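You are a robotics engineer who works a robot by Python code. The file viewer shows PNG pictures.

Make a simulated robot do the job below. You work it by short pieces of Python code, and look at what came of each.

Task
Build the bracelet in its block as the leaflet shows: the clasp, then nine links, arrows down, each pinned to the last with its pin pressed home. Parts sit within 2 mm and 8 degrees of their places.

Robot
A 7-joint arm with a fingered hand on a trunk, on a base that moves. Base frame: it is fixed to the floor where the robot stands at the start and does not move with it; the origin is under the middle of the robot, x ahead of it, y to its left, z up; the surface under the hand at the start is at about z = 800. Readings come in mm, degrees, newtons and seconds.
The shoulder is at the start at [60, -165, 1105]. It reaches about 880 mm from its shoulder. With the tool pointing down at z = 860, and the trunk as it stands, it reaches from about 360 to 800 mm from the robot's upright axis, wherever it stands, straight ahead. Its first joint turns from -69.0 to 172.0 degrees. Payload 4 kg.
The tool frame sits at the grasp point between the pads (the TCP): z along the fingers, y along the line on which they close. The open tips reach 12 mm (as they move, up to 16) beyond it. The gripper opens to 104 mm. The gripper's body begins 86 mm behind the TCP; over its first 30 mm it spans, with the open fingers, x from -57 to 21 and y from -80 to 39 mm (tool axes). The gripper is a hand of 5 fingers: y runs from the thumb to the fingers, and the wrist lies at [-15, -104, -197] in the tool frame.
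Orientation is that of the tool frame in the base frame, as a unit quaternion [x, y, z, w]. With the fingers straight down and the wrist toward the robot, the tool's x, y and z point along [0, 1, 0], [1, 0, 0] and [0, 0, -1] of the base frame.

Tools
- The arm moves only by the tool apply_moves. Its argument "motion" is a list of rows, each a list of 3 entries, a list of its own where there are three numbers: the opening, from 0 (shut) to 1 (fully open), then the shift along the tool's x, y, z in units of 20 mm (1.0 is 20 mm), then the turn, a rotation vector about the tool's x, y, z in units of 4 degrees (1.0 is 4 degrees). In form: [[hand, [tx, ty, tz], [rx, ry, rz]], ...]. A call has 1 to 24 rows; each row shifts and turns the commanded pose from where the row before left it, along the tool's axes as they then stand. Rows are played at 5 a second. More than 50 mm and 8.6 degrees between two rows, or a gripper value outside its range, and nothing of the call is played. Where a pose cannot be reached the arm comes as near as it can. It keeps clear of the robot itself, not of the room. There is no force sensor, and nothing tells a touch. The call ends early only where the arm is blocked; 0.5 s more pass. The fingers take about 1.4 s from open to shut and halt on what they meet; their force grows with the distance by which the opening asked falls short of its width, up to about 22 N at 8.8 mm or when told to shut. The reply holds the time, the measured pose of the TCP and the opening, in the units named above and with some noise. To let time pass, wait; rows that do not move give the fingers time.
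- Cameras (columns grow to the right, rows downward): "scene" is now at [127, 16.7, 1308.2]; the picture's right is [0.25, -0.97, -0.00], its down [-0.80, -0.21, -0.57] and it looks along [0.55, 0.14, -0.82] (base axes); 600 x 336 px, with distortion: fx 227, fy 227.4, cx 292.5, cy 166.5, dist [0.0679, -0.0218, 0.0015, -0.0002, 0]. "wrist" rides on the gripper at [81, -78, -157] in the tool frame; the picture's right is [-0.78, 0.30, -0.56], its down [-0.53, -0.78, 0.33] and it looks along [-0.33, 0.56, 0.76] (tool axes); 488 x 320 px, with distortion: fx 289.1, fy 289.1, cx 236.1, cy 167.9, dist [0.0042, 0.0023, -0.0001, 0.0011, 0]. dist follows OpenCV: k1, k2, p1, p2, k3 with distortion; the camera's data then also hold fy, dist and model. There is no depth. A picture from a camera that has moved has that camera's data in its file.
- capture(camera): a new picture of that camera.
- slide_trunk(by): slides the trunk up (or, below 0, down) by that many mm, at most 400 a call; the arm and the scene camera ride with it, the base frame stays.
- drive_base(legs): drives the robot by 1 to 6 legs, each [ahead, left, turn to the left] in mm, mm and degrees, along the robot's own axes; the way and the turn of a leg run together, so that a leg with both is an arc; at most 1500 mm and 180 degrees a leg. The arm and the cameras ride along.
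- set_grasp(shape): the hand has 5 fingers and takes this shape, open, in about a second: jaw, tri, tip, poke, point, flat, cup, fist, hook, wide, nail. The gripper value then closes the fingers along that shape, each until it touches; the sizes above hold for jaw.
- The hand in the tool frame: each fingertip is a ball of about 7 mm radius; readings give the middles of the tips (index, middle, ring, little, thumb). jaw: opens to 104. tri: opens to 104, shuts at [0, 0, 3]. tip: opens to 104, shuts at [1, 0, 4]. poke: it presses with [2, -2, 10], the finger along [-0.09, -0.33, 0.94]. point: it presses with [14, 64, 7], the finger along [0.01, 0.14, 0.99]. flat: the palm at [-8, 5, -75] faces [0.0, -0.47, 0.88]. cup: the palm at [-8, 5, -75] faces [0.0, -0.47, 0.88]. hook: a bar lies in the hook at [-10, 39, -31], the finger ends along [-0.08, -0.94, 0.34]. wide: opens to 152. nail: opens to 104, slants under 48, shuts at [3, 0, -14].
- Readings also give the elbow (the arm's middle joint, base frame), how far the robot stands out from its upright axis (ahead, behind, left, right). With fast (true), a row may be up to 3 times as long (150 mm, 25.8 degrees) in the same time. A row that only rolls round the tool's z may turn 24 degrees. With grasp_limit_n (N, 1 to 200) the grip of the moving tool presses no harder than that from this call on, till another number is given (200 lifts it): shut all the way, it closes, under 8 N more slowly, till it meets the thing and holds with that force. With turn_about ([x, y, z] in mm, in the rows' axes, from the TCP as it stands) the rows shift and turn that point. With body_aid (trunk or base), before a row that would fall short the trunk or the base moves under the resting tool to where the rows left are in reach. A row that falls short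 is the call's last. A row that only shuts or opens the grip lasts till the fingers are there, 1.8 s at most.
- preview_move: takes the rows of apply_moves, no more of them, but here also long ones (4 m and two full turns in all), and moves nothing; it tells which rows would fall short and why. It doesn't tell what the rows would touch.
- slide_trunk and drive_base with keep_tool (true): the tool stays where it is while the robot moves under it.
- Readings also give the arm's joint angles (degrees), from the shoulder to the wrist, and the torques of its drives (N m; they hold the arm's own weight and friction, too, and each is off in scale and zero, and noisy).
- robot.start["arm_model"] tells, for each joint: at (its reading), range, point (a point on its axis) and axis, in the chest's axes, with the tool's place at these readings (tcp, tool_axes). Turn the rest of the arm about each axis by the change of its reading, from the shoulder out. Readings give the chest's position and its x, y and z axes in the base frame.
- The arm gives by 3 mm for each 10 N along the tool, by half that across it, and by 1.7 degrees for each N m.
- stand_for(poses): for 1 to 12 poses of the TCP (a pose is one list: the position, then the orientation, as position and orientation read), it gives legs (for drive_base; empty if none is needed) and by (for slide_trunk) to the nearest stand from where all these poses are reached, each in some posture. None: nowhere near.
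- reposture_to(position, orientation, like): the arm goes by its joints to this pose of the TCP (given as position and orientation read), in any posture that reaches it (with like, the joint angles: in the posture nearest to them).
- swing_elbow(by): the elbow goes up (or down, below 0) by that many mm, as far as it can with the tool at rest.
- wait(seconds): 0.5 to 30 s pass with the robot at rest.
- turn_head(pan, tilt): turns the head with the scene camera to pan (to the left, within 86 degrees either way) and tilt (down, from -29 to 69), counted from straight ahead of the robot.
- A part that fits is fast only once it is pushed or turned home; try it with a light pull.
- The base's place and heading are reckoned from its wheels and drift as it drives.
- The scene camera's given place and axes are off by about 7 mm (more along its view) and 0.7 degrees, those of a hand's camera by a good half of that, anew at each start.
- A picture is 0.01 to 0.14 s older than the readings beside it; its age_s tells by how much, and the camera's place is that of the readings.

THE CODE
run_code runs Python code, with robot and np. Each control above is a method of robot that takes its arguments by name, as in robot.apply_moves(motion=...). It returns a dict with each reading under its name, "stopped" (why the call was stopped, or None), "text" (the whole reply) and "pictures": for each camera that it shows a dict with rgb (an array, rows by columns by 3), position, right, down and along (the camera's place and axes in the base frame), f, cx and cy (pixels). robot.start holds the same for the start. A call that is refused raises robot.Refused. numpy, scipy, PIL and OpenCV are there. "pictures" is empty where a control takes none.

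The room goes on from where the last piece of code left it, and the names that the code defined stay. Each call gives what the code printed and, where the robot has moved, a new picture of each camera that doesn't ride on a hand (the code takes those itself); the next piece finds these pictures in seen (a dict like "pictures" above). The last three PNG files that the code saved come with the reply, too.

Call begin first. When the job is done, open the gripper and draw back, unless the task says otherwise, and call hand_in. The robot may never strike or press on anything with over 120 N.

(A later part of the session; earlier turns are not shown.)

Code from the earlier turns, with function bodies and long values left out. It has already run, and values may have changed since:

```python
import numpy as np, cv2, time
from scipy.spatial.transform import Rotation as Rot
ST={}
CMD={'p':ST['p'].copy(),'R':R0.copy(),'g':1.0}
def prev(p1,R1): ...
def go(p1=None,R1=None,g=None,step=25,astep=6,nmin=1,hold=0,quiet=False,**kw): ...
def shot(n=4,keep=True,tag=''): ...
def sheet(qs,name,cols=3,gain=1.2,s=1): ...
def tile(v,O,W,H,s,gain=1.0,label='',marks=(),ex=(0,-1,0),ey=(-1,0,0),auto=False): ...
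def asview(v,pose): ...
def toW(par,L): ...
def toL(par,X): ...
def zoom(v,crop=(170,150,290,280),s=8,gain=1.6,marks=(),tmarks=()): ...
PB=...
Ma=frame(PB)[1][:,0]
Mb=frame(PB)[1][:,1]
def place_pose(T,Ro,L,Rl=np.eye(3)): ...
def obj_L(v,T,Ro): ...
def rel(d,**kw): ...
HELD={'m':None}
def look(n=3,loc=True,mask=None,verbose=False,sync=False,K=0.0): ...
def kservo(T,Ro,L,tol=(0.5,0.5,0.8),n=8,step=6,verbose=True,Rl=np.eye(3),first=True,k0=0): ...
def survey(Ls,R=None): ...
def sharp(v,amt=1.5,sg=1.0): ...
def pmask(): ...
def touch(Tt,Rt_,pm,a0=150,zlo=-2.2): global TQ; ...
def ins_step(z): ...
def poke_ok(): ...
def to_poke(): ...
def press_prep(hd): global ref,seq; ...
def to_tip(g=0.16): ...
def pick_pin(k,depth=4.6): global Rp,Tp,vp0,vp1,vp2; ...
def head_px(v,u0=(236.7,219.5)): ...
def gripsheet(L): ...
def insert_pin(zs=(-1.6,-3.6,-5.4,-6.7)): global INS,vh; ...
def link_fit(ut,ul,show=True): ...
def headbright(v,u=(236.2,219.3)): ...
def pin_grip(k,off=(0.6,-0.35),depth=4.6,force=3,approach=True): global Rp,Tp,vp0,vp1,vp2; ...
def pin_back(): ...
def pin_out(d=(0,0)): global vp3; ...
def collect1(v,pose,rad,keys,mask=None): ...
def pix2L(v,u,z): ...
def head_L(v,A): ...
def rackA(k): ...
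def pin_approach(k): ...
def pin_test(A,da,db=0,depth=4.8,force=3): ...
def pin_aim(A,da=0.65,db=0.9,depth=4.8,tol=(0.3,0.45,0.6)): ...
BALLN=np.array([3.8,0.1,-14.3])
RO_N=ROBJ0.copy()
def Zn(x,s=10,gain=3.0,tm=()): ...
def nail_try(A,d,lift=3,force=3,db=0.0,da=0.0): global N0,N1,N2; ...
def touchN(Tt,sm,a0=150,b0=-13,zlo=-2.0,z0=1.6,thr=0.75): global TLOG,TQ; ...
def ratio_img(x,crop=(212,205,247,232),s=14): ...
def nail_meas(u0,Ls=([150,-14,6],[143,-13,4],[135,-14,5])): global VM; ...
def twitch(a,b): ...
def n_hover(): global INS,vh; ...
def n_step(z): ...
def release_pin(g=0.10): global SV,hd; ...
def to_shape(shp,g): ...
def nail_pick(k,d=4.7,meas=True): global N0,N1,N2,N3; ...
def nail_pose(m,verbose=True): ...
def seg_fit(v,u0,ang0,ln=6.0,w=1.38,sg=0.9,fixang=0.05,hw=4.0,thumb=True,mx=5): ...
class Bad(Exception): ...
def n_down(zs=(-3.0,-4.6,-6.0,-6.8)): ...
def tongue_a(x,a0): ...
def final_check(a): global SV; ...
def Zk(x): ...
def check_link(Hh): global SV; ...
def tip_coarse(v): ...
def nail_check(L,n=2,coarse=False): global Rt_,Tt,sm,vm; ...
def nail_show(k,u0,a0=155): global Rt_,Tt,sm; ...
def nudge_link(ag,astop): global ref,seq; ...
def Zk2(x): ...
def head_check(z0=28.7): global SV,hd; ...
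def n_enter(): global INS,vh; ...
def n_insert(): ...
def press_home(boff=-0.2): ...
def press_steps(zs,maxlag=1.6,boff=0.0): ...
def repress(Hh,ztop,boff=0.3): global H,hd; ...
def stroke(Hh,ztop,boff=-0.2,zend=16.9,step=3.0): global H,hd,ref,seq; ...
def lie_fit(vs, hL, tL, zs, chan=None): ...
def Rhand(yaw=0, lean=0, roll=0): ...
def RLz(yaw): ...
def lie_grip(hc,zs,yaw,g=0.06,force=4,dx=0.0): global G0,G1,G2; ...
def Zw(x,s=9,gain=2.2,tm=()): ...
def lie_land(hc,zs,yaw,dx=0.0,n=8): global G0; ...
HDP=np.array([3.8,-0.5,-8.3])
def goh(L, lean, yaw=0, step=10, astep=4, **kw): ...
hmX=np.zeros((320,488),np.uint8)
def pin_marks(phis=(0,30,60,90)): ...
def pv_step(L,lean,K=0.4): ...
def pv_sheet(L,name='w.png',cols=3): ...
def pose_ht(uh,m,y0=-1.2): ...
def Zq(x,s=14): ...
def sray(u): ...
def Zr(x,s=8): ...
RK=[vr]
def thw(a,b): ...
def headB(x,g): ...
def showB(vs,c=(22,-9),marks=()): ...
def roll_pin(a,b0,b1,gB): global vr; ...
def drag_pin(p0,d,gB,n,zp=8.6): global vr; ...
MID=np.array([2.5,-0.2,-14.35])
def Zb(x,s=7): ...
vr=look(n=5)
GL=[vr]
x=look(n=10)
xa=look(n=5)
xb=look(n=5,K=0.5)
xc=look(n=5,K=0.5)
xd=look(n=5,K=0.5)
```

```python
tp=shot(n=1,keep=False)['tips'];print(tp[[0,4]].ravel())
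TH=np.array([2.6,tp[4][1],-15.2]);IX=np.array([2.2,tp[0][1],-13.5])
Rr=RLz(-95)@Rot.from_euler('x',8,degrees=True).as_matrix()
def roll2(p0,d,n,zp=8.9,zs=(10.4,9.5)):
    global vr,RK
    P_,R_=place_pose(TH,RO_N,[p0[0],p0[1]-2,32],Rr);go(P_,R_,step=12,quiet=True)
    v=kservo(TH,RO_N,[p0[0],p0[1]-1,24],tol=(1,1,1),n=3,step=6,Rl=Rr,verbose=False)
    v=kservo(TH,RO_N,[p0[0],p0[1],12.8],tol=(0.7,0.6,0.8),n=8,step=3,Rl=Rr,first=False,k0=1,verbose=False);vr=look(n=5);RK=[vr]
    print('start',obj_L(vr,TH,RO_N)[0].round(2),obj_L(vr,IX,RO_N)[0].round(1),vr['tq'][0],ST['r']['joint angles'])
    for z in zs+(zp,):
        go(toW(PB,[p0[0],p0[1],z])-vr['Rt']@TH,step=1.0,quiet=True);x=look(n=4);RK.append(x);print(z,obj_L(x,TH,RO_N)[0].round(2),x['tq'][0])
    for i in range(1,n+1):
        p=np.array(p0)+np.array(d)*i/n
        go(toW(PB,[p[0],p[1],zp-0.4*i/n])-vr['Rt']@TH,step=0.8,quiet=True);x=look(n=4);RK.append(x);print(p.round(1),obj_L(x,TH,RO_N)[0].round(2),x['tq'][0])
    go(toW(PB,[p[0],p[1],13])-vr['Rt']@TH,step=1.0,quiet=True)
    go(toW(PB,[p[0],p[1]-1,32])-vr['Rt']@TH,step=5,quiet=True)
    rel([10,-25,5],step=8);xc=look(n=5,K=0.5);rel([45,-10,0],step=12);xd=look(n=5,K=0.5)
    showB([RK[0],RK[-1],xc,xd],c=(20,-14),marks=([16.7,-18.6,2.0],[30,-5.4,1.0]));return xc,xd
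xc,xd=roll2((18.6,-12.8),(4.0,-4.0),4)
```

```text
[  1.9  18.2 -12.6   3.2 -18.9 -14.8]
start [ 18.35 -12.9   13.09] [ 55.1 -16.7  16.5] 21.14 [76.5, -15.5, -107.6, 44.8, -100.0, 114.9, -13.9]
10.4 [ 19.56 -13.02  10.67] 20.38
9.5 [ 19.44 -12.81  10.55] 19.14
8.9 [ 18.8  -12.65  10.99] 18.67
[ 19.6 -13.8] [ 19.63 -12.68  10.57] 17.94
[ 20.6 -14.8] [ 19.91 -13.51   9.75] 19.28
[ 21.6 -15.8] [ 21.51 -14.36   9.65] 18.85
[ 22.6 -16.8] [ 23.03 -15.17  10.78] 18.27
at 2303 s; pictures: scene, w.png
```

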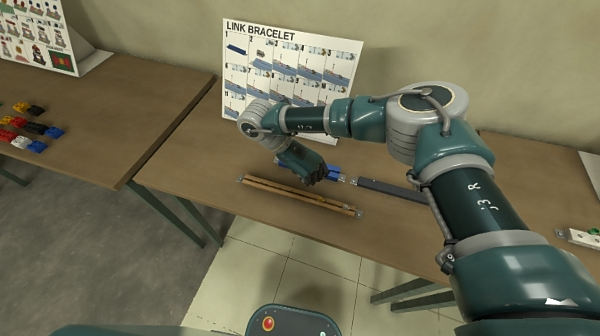

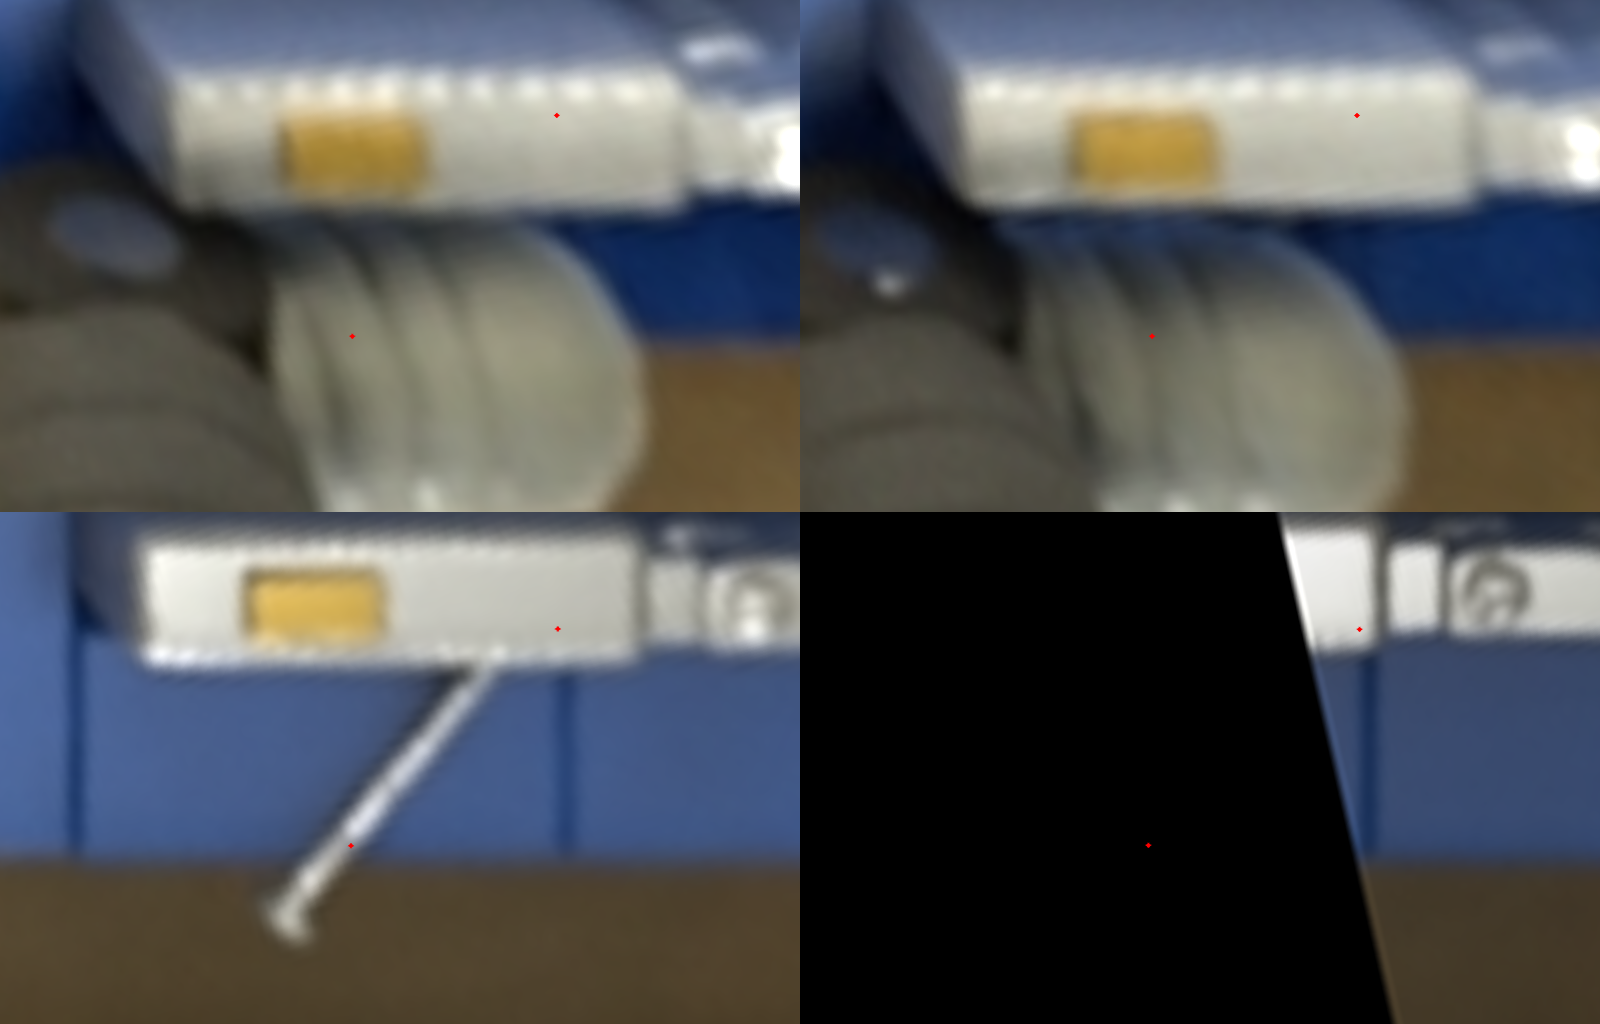

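```python
hc=np.array([13.0,-23.5]);print(toL(PB,CMD['p']).round(1),ST['r']['joint angles'],ST['r'].get('elbow'))
for yaw,roll in ((-128,0),(-128,-3),(-122,-2)):
    Rl=RLz(yaw)@Rot.from_euler('x',roll,degrees=True).as_matrix()
    for z in (40,7):
        P_,R_=place_pose(BALLN,RO_N,[hc[0],hc[1],z],Rl);print(yaw,roll,z,prev(P_,R_).split('\n')[0][:260])
P_,R_=place_pose(BALLN,RO_N,[hc[0],hc[1],40],RLz(-128))
print('cam',toL(PB,P_+R_@np.array([81,-78,-157.])).round(),'wrist',toL(PB,P_+R_@np.array([-15,-104,-197.])).round())
# leaflet top corners: assume plane through the bottom edge, find the lean from its rectangular shape
sc=seen['scene'];C=np.array(sc['position']);print(C)
B0=toW(PB,[-297,120,-20.67]);B1=toW(PB,[139,128,-20.67]);e=(B1-B0)/np.linalg.norm(B1-B0)
for u,B in (((223,18),B0),((362,41),B1)):
    r=sray(u);t=((B-C)@e)/(r@e);print(toL(PB,C+r*t).round())
```

```text
[ 98.6 -57.6  24.4] [82.5, -1.4, -109.6, 74.1, -91.0, 114.4, 1.6] [309.0, -16.7, 1142.1]
-128 0 40 every row is in reach
-128 0 7 every row is in reach
-128 -3 40 every row is in reach
-128 -3 7 every row is in reach
-122 -2 40 every row is in reach
-122 -2 7 every row is in reach
cam [ -1.  85. 183.] wrist [-81.  26. 223.]
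[  40.   133.  1394.9]
[-300.  282.  245.]
[141.  -1. 385.]
at 2303 s; pictures: scene
```

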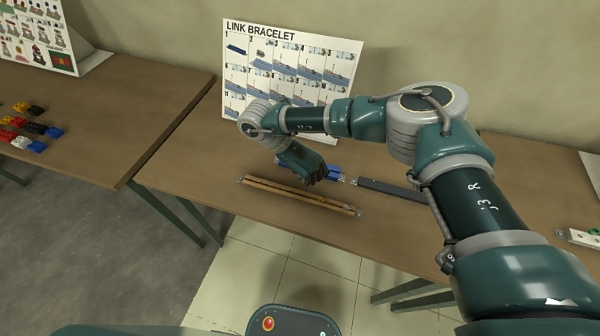

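```python
Rg=RLz(-128)@Rot.from_euler('x',-1.5,degrees=True).as_matrix()
go(g=0.06,hold=3,quiet=True)
P_,R_=place_pose(BALLN,RO_N,[hc[0]+10,hc[1]-30,42],Rg);go(P_,R_,step=12,astep=4,quiet=True);x1=look(n=6,K=0.6)
v=kservo(BALLN,RO_N,[hc[0]+3,hc[1]-8,34],tol=(1.5,1.5,1.5),n=2,step=8,Rl=Rg);x2=look(n=6)
v=kservo(BALLN,RO_N,[hc[0],hc[1],22],tol=(1,1,1),n=3,step=6,Rl=Rg,first=False);x3=look(n=6)
print(ST['r']['joint angles'],x3['tips'][[0,4]].ravel(),obj_L(x3,BALLN,RO_N))
showB([x1,x2,x3],c=(16,-18),marks=([hc[0],hc[1],1.0],[25.9,-7,1.0]))
```

```text
servo [[0.18, 1.42, 0.31]] rot [  -0.6    1.6 -128. ] sd [0.05 0.07 0.13]
 servo [[-1.9, 0.31, 0.79], [-0.28, -0.1, 0.09]] rot [  -0.6    1.5 -128. ] sd [0.05 0.08 0.13]
[76.9, -15.3, -102.1, 37.3, -84.4, 109.8, 11.5] [  5.   10.8 -13.9   1.8 -10.9 -14.9] (array([ 12.6543443 , -23.63133681,  22.08393815]), array([  -0.62011443,    1.49766553, -128.00034856]))
at 2313 s; pictures: scene, w.png
```

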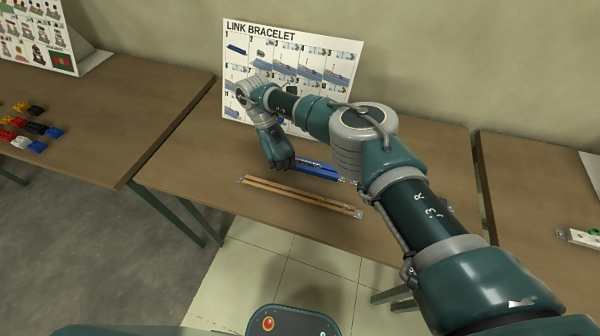

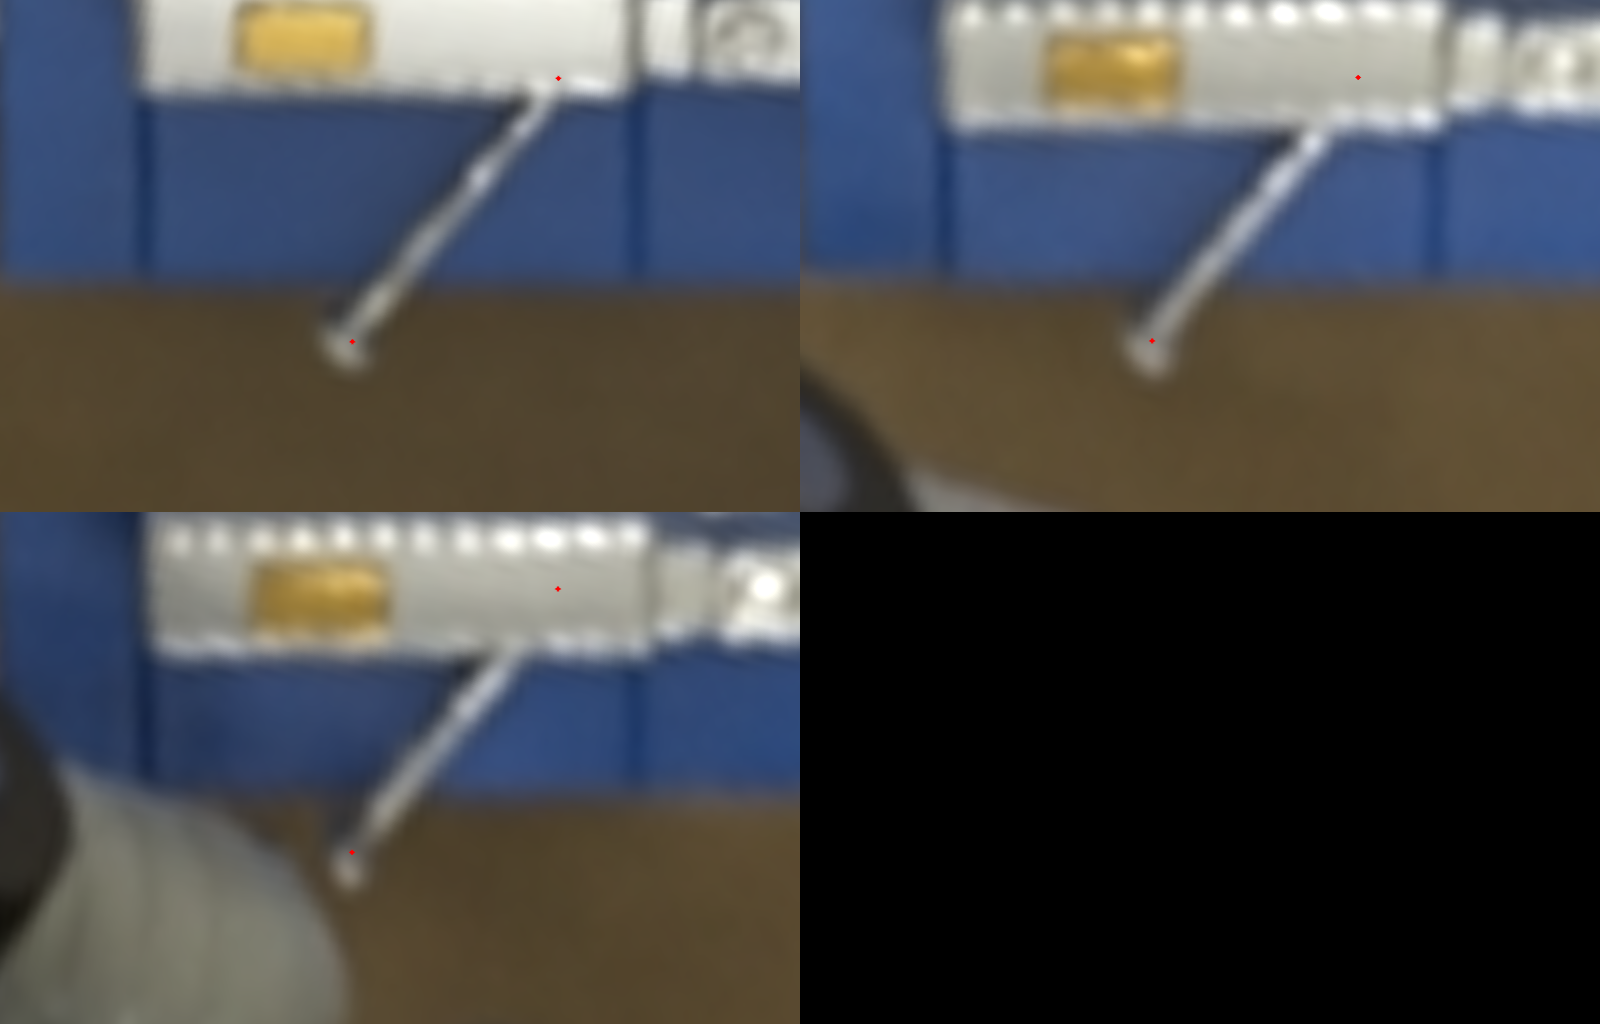

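```python
hc=np.array([12.65,-23.4]);c=np.array([hc[0],hc[1],0])+RLz(-128)@np.array([-0.3,0.3,0])
def land2(c,Rl,n=8):
    global G0
    for i in range(n):
        v=kservo(BALLN,RO_N,c+[0,0,9.6],tol=(0.55,0.55,0.8),n=10,Rl=Rl,first=False,k0=2,verbose=False,step=3)
        for z in (7.9,7.4,7.0):
            go(toW(PB,c+[0,0,z])-v['Rt']@BALLN,step=2,quiet=True);G0=look(n=5);l=obj_L(G0,BALLN,RO_N)[0]-c
            if l[2]<8.1: break
        e=Rl.T@l;print(z,e.round(2),l[2].round(2),G0['tq'][0],v['tq'][0],G0['tips'][[0,4]].ravel())
        if abs(e[0])<0.6 and abs(e[1])<1.0 and l[2]<8.25: return True
    return False
v=kservo(BALLN,RO_N,c+[0,0,13],tol=(0.8,0.8,1),n=4,step=3,Rl=Rg,first=False,k0=1);print(v['tips'][[0,4]].ravel())
print(land2(c,Rg,n=4))
def Zh(x,s=12): return zoom(sharp(x,1),crop=(205,190,270,240),s=s,gain=3.0,tmarks=[BALLN,HDP],marks=[toW(PB,[hc[0],hc[1],1.0])])
sheet([Zh(v),Zh(G0)],'w.png',cols=2)
```

```text
servo [[0.28, -0.2, 0.01]] rot [  -0.6    1.6 -128. ] sd [0.05 0.08 0.13]
[  5.   10.8 -13.9   1.8 -10.9 -14.9]
7.0 [0.27 0.49 8.  ] 7.99 21.1 21.69 [  5.   10.8 -13.9   1.8 -10.9 -14.9]
True
at 2320 s; pictures: scene, w.png
```

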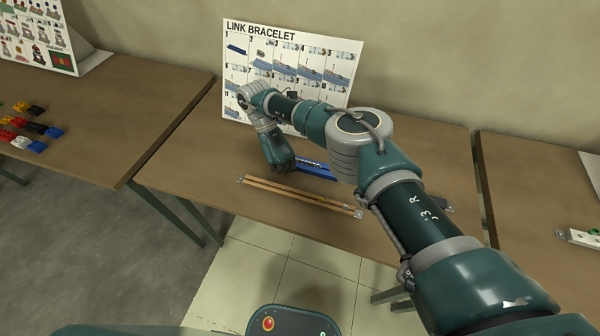

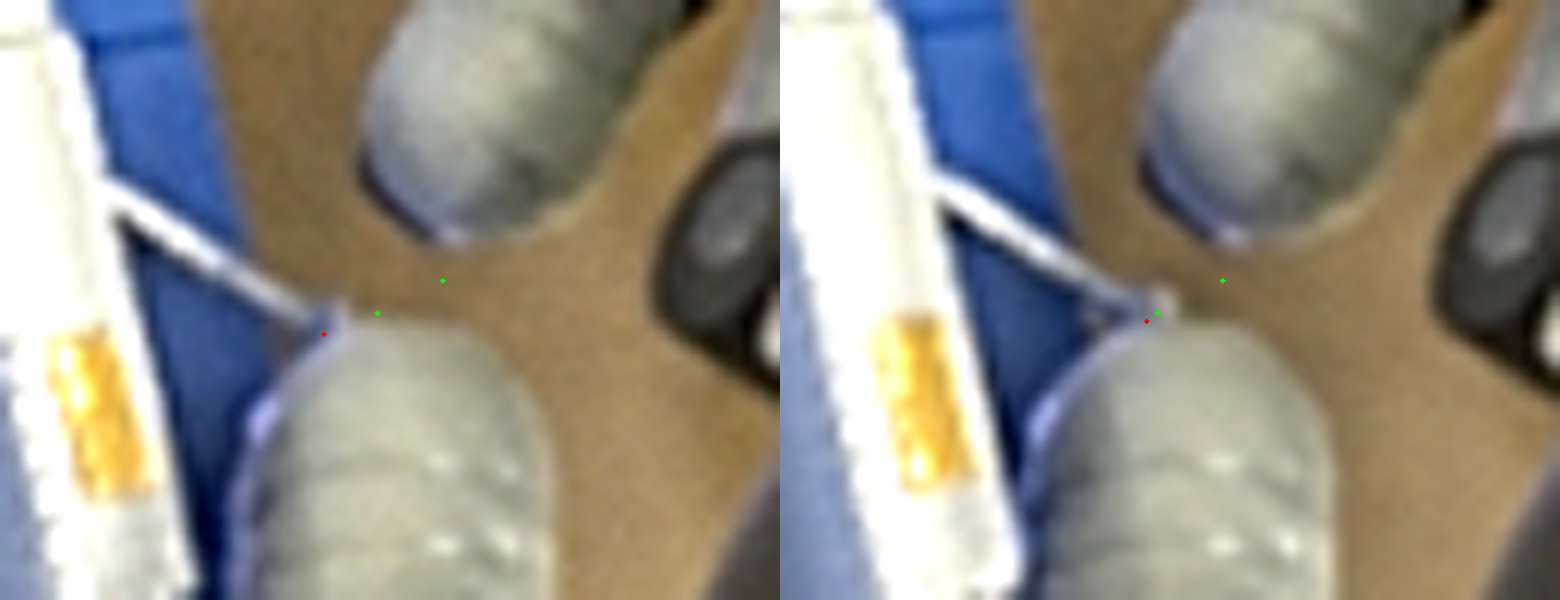

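```python
go(g=0,hold=2,grasp_limit_n=4,quiet=True);G1=look(n=6);print(obj_L(G1,BALLN,RO_N)[0].round(2),G1['tips'][[0,4]].ravel(),G1['w'],G1['tq'][0])
sheet([Zh(G0),Zh(G1)],'w.png',cols=2)
```

```text
[ 13.5  -24.03   7.74] [  5.2   5.6 -13.2   3.1  -8.6 -15. ] 0.1 21.74
at 2322 s; pictures: scene, w.png
```

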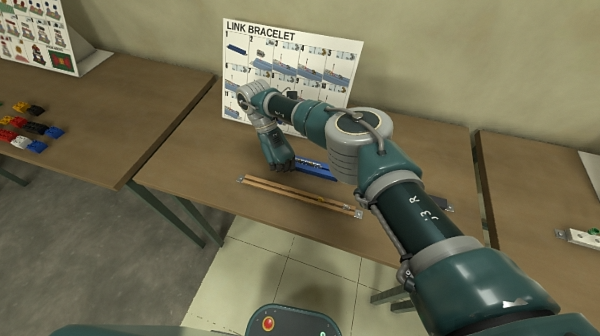

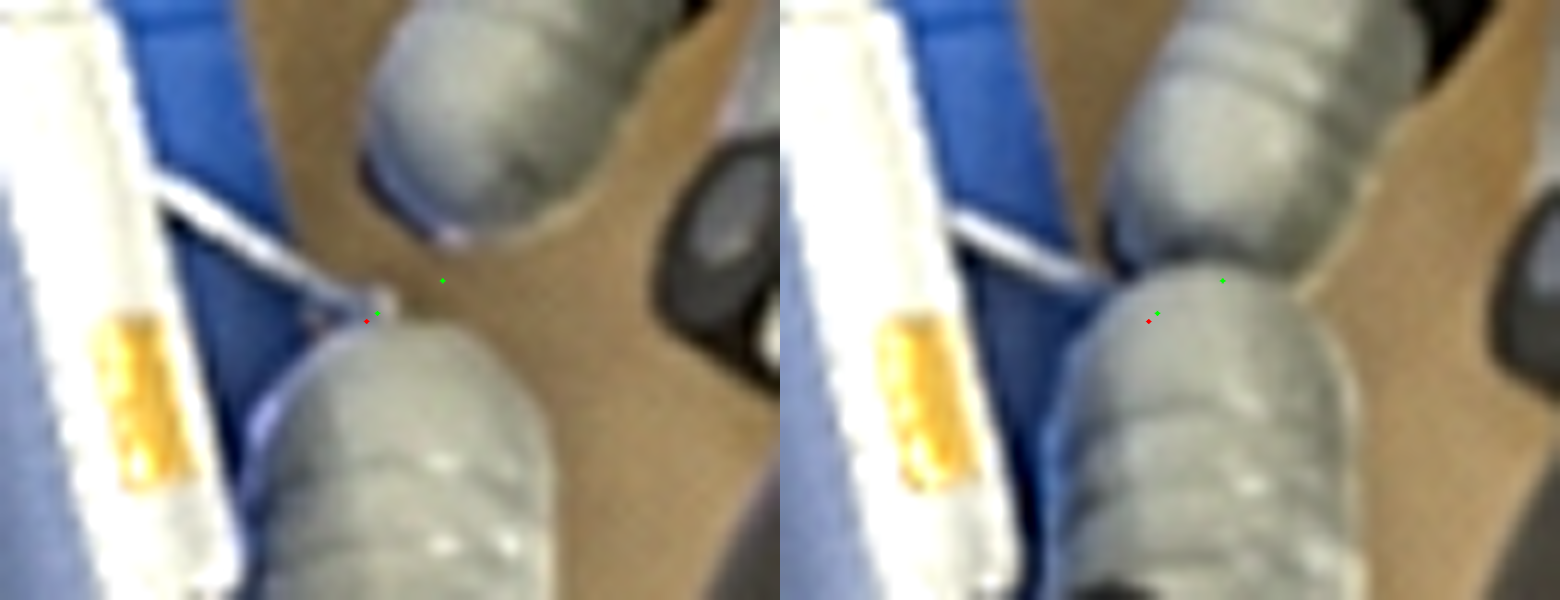

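```python
HELD['m']=hmX
rel([0,0,2.5],step=1);G2=look(n=6);print(obj_L(G2,BALLN,RO_N)[0].round(2),G2['tips'][[0,4]].ravel(),G2['w'])
rel([0,0,4],step=1);G3=look(n=6);print(obj_L(G3,BALLN,RO_N)[0].round(2),G3['tips'][[0,4]].ravel(),G3['w'])
def Zh2(x,s=10): return zoom(sharp(x,1),crop=(195,185,255,235),s=s,gain=3.0,tmarks=[HDP,HDP+[21.3,0,0]])
sheet([Zh2(G1),Zh2(G2),Zh2(G3)],'w.png',cols=3)
```

```text
[ 13.44 -24.18   9.8 ] [  5.2   5.6 -13.2   2.2  -8.6 -14.4] 0.1
[ 14.24 -23.66  13.33] [  5.2   5.6 -13.2   2.2  -8.6 -14.4] 0.1
at 2325 s; pictures: scene, w.png
```

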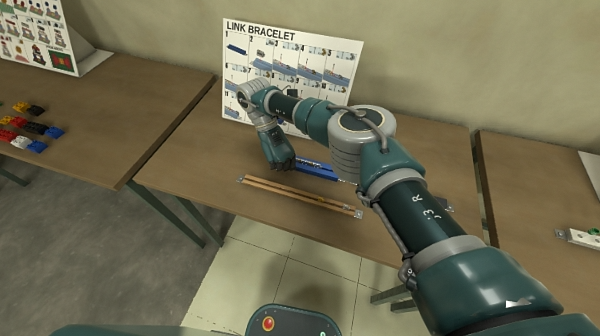

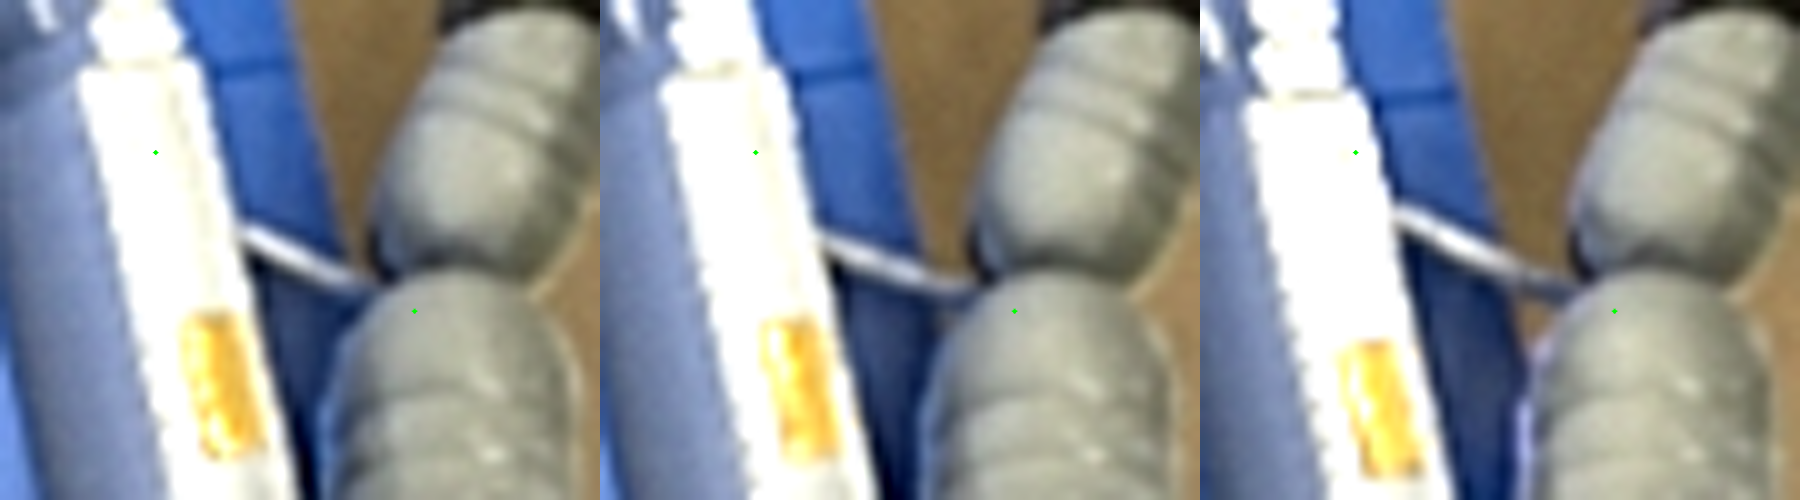

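```python
rel([-1,-6,3],step=2);rel([0,-6,16],step=4);G4=look(n=6,K=0.5)
Ra=CMD['R'].copy()
goh([60,-45,38],0,yaw=-95,step=8,astep=4)
goh([150,-30,42],0,yaw=-30,step=8,astep=4)
goh([205,-12,40],0,yaw=0,step=8,astep=4);G5=look(n=6,K=0.6);print(G5['tips'][[0,4]].ravel(),G5['w'],ST['r']['joint angles'],obj_L(G5,HDP,RO_N))
sheet([Zh2(G4,12),Zh2(G5,12)],'w.png',cols=2)
```

```text
[  5.2   5.6 -13.2   1.9  -7.8 -14.1] 0.1 [98.9, 37.0, -128.7, 120.3, -142.3, 66.8, -66.8] (array([204.93285008, -12.53624106,  38.3368522 ]), array([-0.03997157,  0.12719797, -0.15023476]))
at 2338 s; pictures: scene, w.png
```

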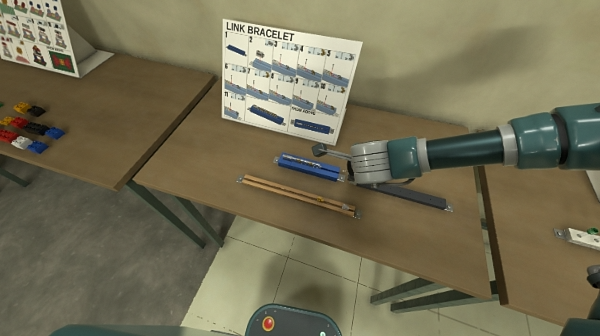

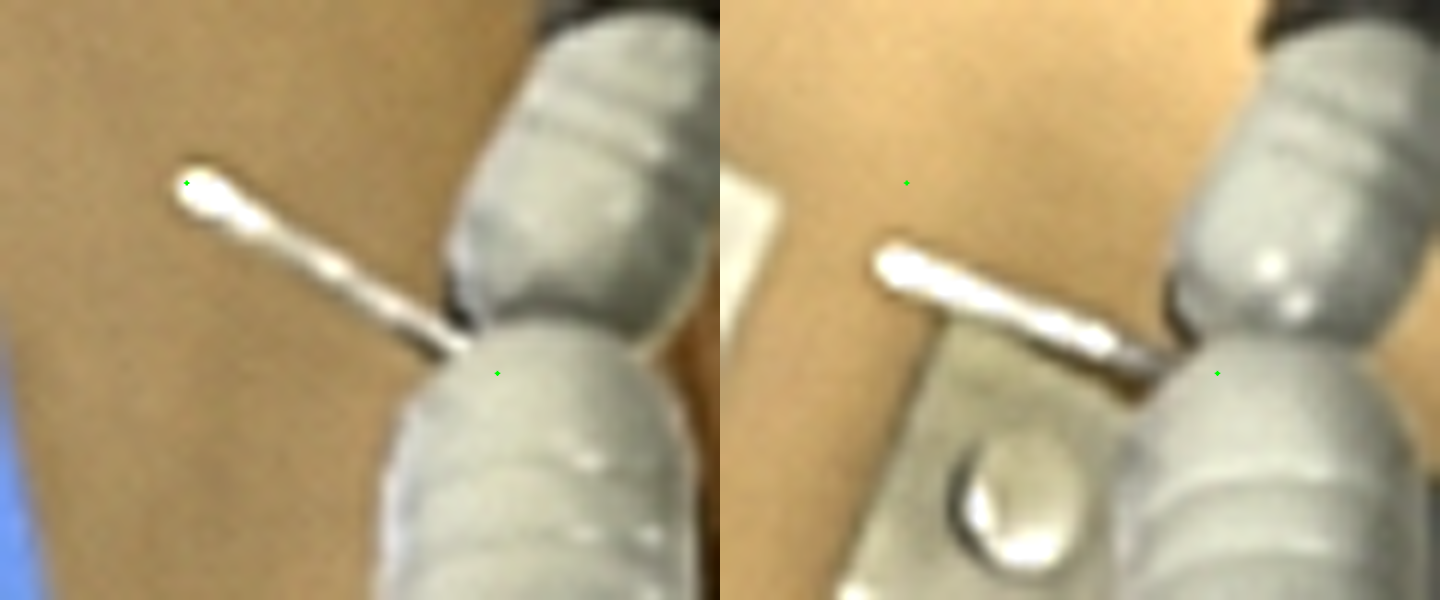

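```python
print(goh([199,-12,30],50,preview=True)[:150])
goh([199,-12,30],50);x=look(n=4,K=0.6);PV=[x]
goh([196,-12,20],50);x=look(n=4,K=0.6);PV.append(x);print(obj_L(x,HDP,RO_N),ST['r']['joint angles'])
pv_step([195,-12,10],50)
pv_sheet(PV)
```

```text
every row is in reach
fingertips at the last pose, as now bent (base frame): [[413.0, 37.0, 854.0], [408.0, 61.0, 891.0], [404.0, 57.0, 907.0], [403.0
(array([196.23309645, -11.71572431,  19.74866392]), array([ -0.19909622, -49.9182536 ,  -0.09478878])) [89.0, 5.7, -129.2, 95.0, -124.6, 103.4, -89.4]
[195, -12, 10] 50 [194.69 -11.32   9.75] [20.76, 0.59, 5.21, -0.2] [  3.8   5.5 -13.6   3.3  -7.8 -14.9]
at 2344 s; pictures: scene, w.png
```

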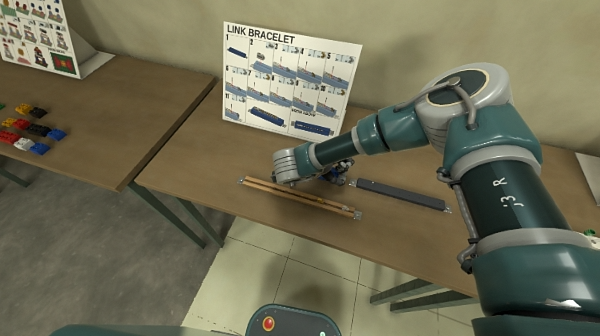

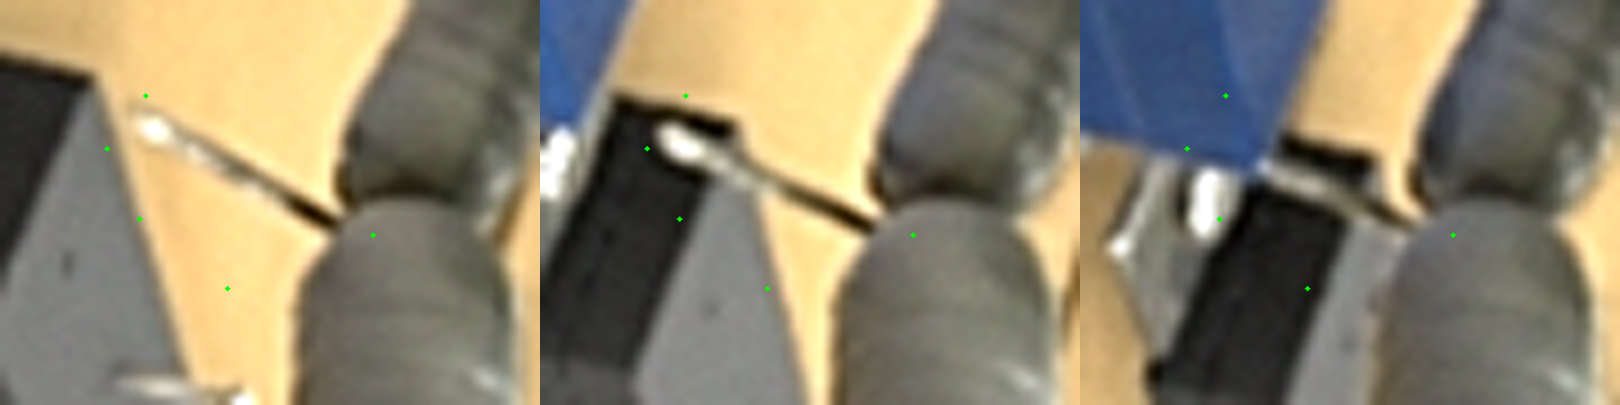

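```python
for L in ([190,-12,10.5],[186.5,-12,12.5],[183.5,-12,14.5],[181.5,-12,15.7]): pv_step(L,50)
pv_sheet(PV[-5:])
```

```text
[190, -12, 10.5] 50 [190.03 -11.2    9.85] [20.48, 0.19, 5.6, -0.09] [  3.8   5.5 -13.6   3.3  -7.8 -14.9]
[186.5, -12, 12.5] 50 [186.5  -10.53  13.05] [20.06, 0.53, 5.62, -0.26] [  3.8   5.5 -13.6   3.3  -7.8 -14.9]
[183.5, -12, 14.5] 50 [184.88 -11.47  13.38] [20.51, -0.28, 5.36, -0.1] [  5.1   5.1 -13.    3.3  -7.8 -14.9]
[181.5, -12, 15.7] 50 [181.28 -12.09  15.42] [20.04, 0.53, 5.84, -0.12] [  3.9   5.6 -12.9   3.3  -7.8 -14.9]
at 2349 s; pictures: scene, w.png
```

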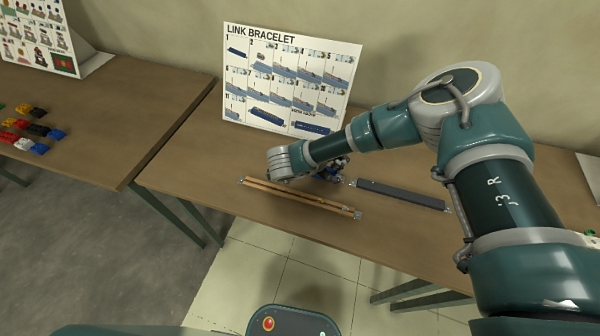

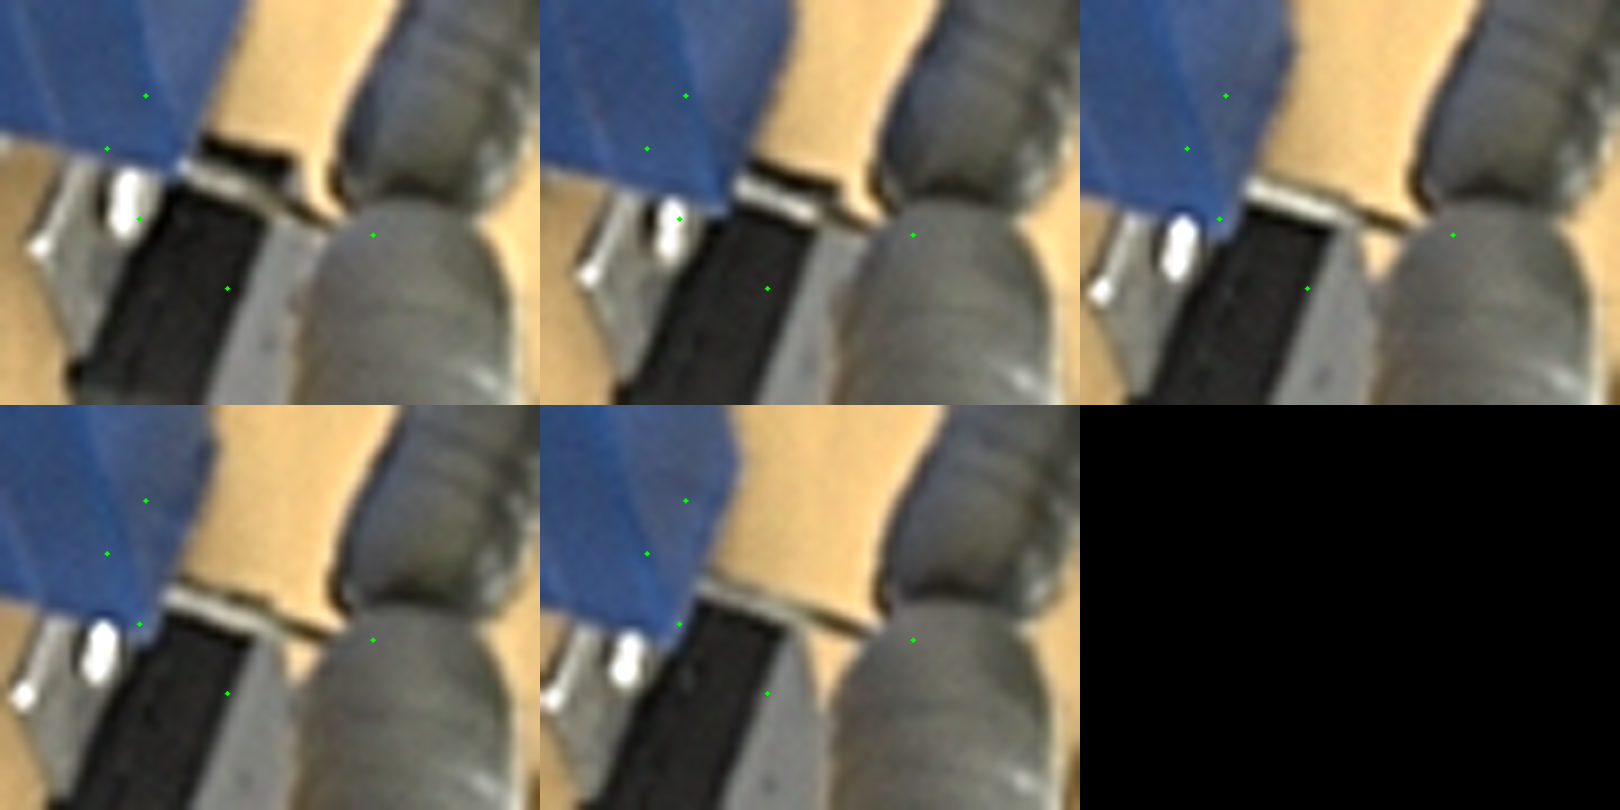

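```python
print(pix2L(PV[-1],np.array([212.8,209.5]),0.0).round(1))
for lean in (42,33,24): pv_step([181.0,-12,15.5],lean)
pv_sheet(PV[-3:])
```

```text
[177.8 -13.4   0. ]
[181.0, -12, 15.5] 42 [179.89 -14.05  16.63] [20.27, 0.04, 5.86, 0.02] [  3.9   5.6 -12.9   3.3  -7.8 -14.9]
[181.0, -12, 15.5] 33 [181.41 -12.26  15.39] [19.7, 0.03, 6.16, 0.01] [  3.9   5.6 -12.9   3.3  -7.8 -14.9]
[181.0, -12, 15.5] 24 [180.27 -13.18  14.85] [19.75, 0.22, 6.46, 0.26] [  3.7   4.5 -13.3   2.9  -7.7 -15.6]
at 2354 s; pictures: scene, w.png
```

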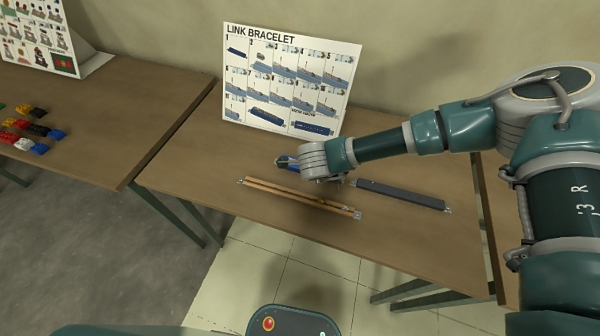

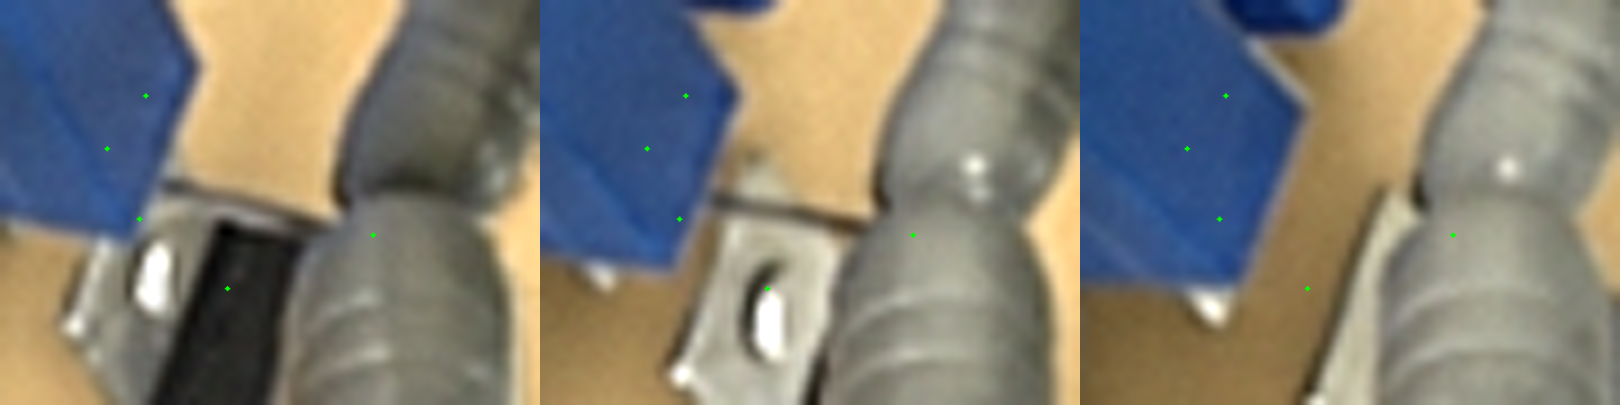

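```python
HELD['m']=None
goh([190,-12,45],24,step=10);goh([215,-20,50],0,step=12)
go(g=0.12,hold=2,quiet=True)
SB=survey([(250,-30,50),(290,10,50),(260,-70,50),(265,50,50)])
sheet([tile(asview(v,v['pose']),toW(PB,[190,-15,-19.5]),130,90,6.5,ex=Ma,ey=-Mb,auto=True) for v in SB],'w.png',cols=2)
```

```text
at 2366 s; pictures: scene, w.png
```

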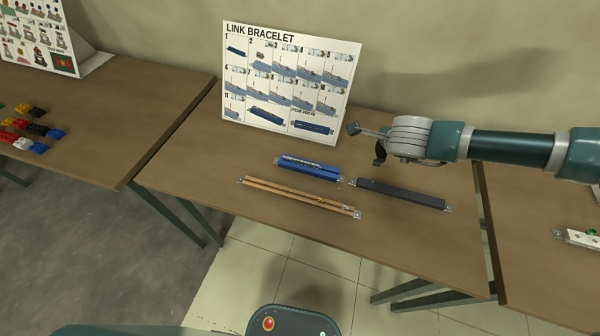

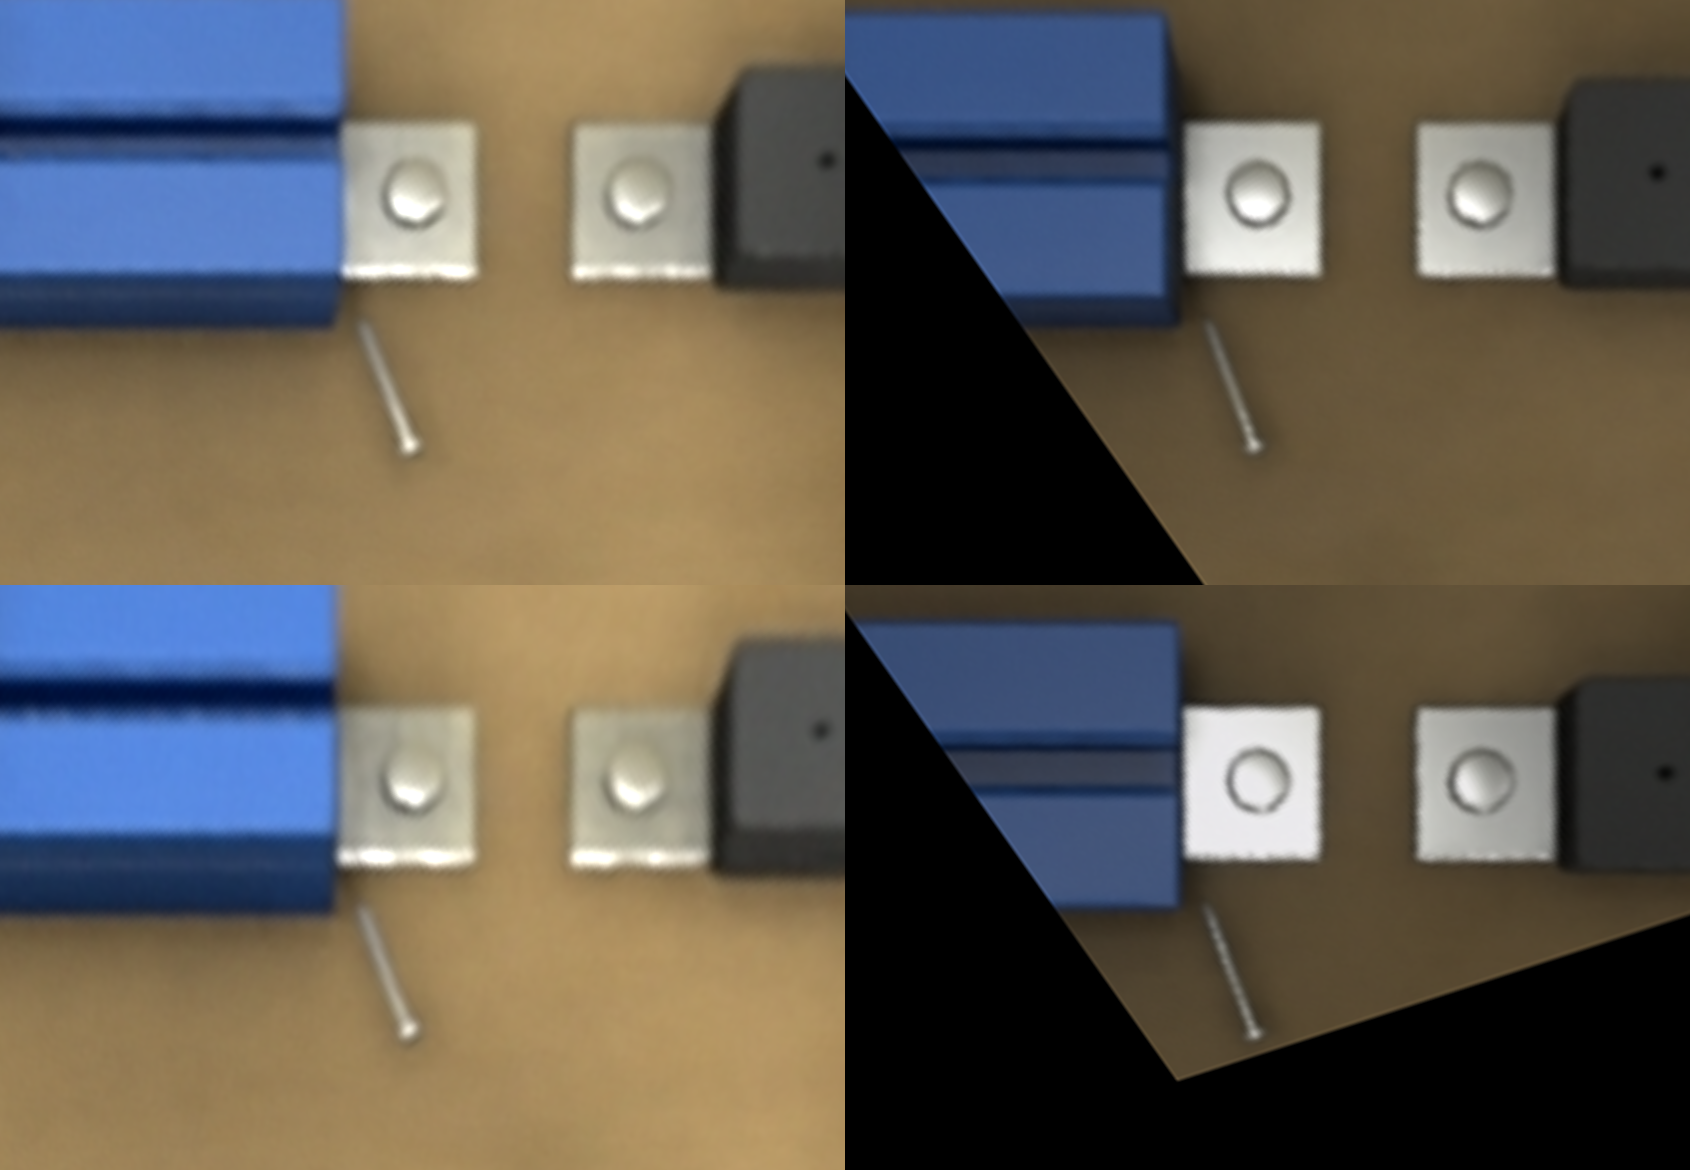

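```python
zs=-20.67
def showT(vs,c,z,marks=(),W=36,Hh=32,s=18,cols=2): sheet([tile(asview(v,v['pose']),toW(PB,[c[0],c[1],z]),W,Hh,s,ex=Ma,ey=-Mb,auto=True,marks=[toW(PB,m) for m in marks]) for v in vs],'w.png',cols=cols)
hc=np.array([187.9,-38.5]);Rg=RLz(-69)
for z in (20,-13):
    P_,R_=place_pose(BALLN,RO_N,[hc[0],hc[1],z],Rg);print(prev(P_,R_).split('\n')[0][:200])
P_,R_=place_pose(BALLN,RO_N,[hc[0]+25,hc[1]-12,35],Rg);go(P_,R_,step=15,astep=5,quiet=True);x1=look(n=6,K=0.7)
v=kservo(BALLN,RO_N,[hc[0]+4,hc[1]-3,8],tol=(1.5,1.5,1.5),n=2,step=8,Rl=Rg);x2=look(n=6)
print(ST['r']['joint angles'])
showT([SB[0],SB[3],x1,x2],(185,-30),zs+1.9,marks=([hc[0],hc[1],zs+1.9],[180.7,-19.3,zs+1.0]))
```

```text
every row is in reach
every row is in reach
 servo [[0.14, 0.03, -1.16]] rot [  0.1   0.1 -69. ] sd [0.18 0.03 0.23]
[84.6, 19.3, -115.5, 101.4, -111.3, 100.4, -14.7]
at 2372 s; pictures: scene, w.png
```

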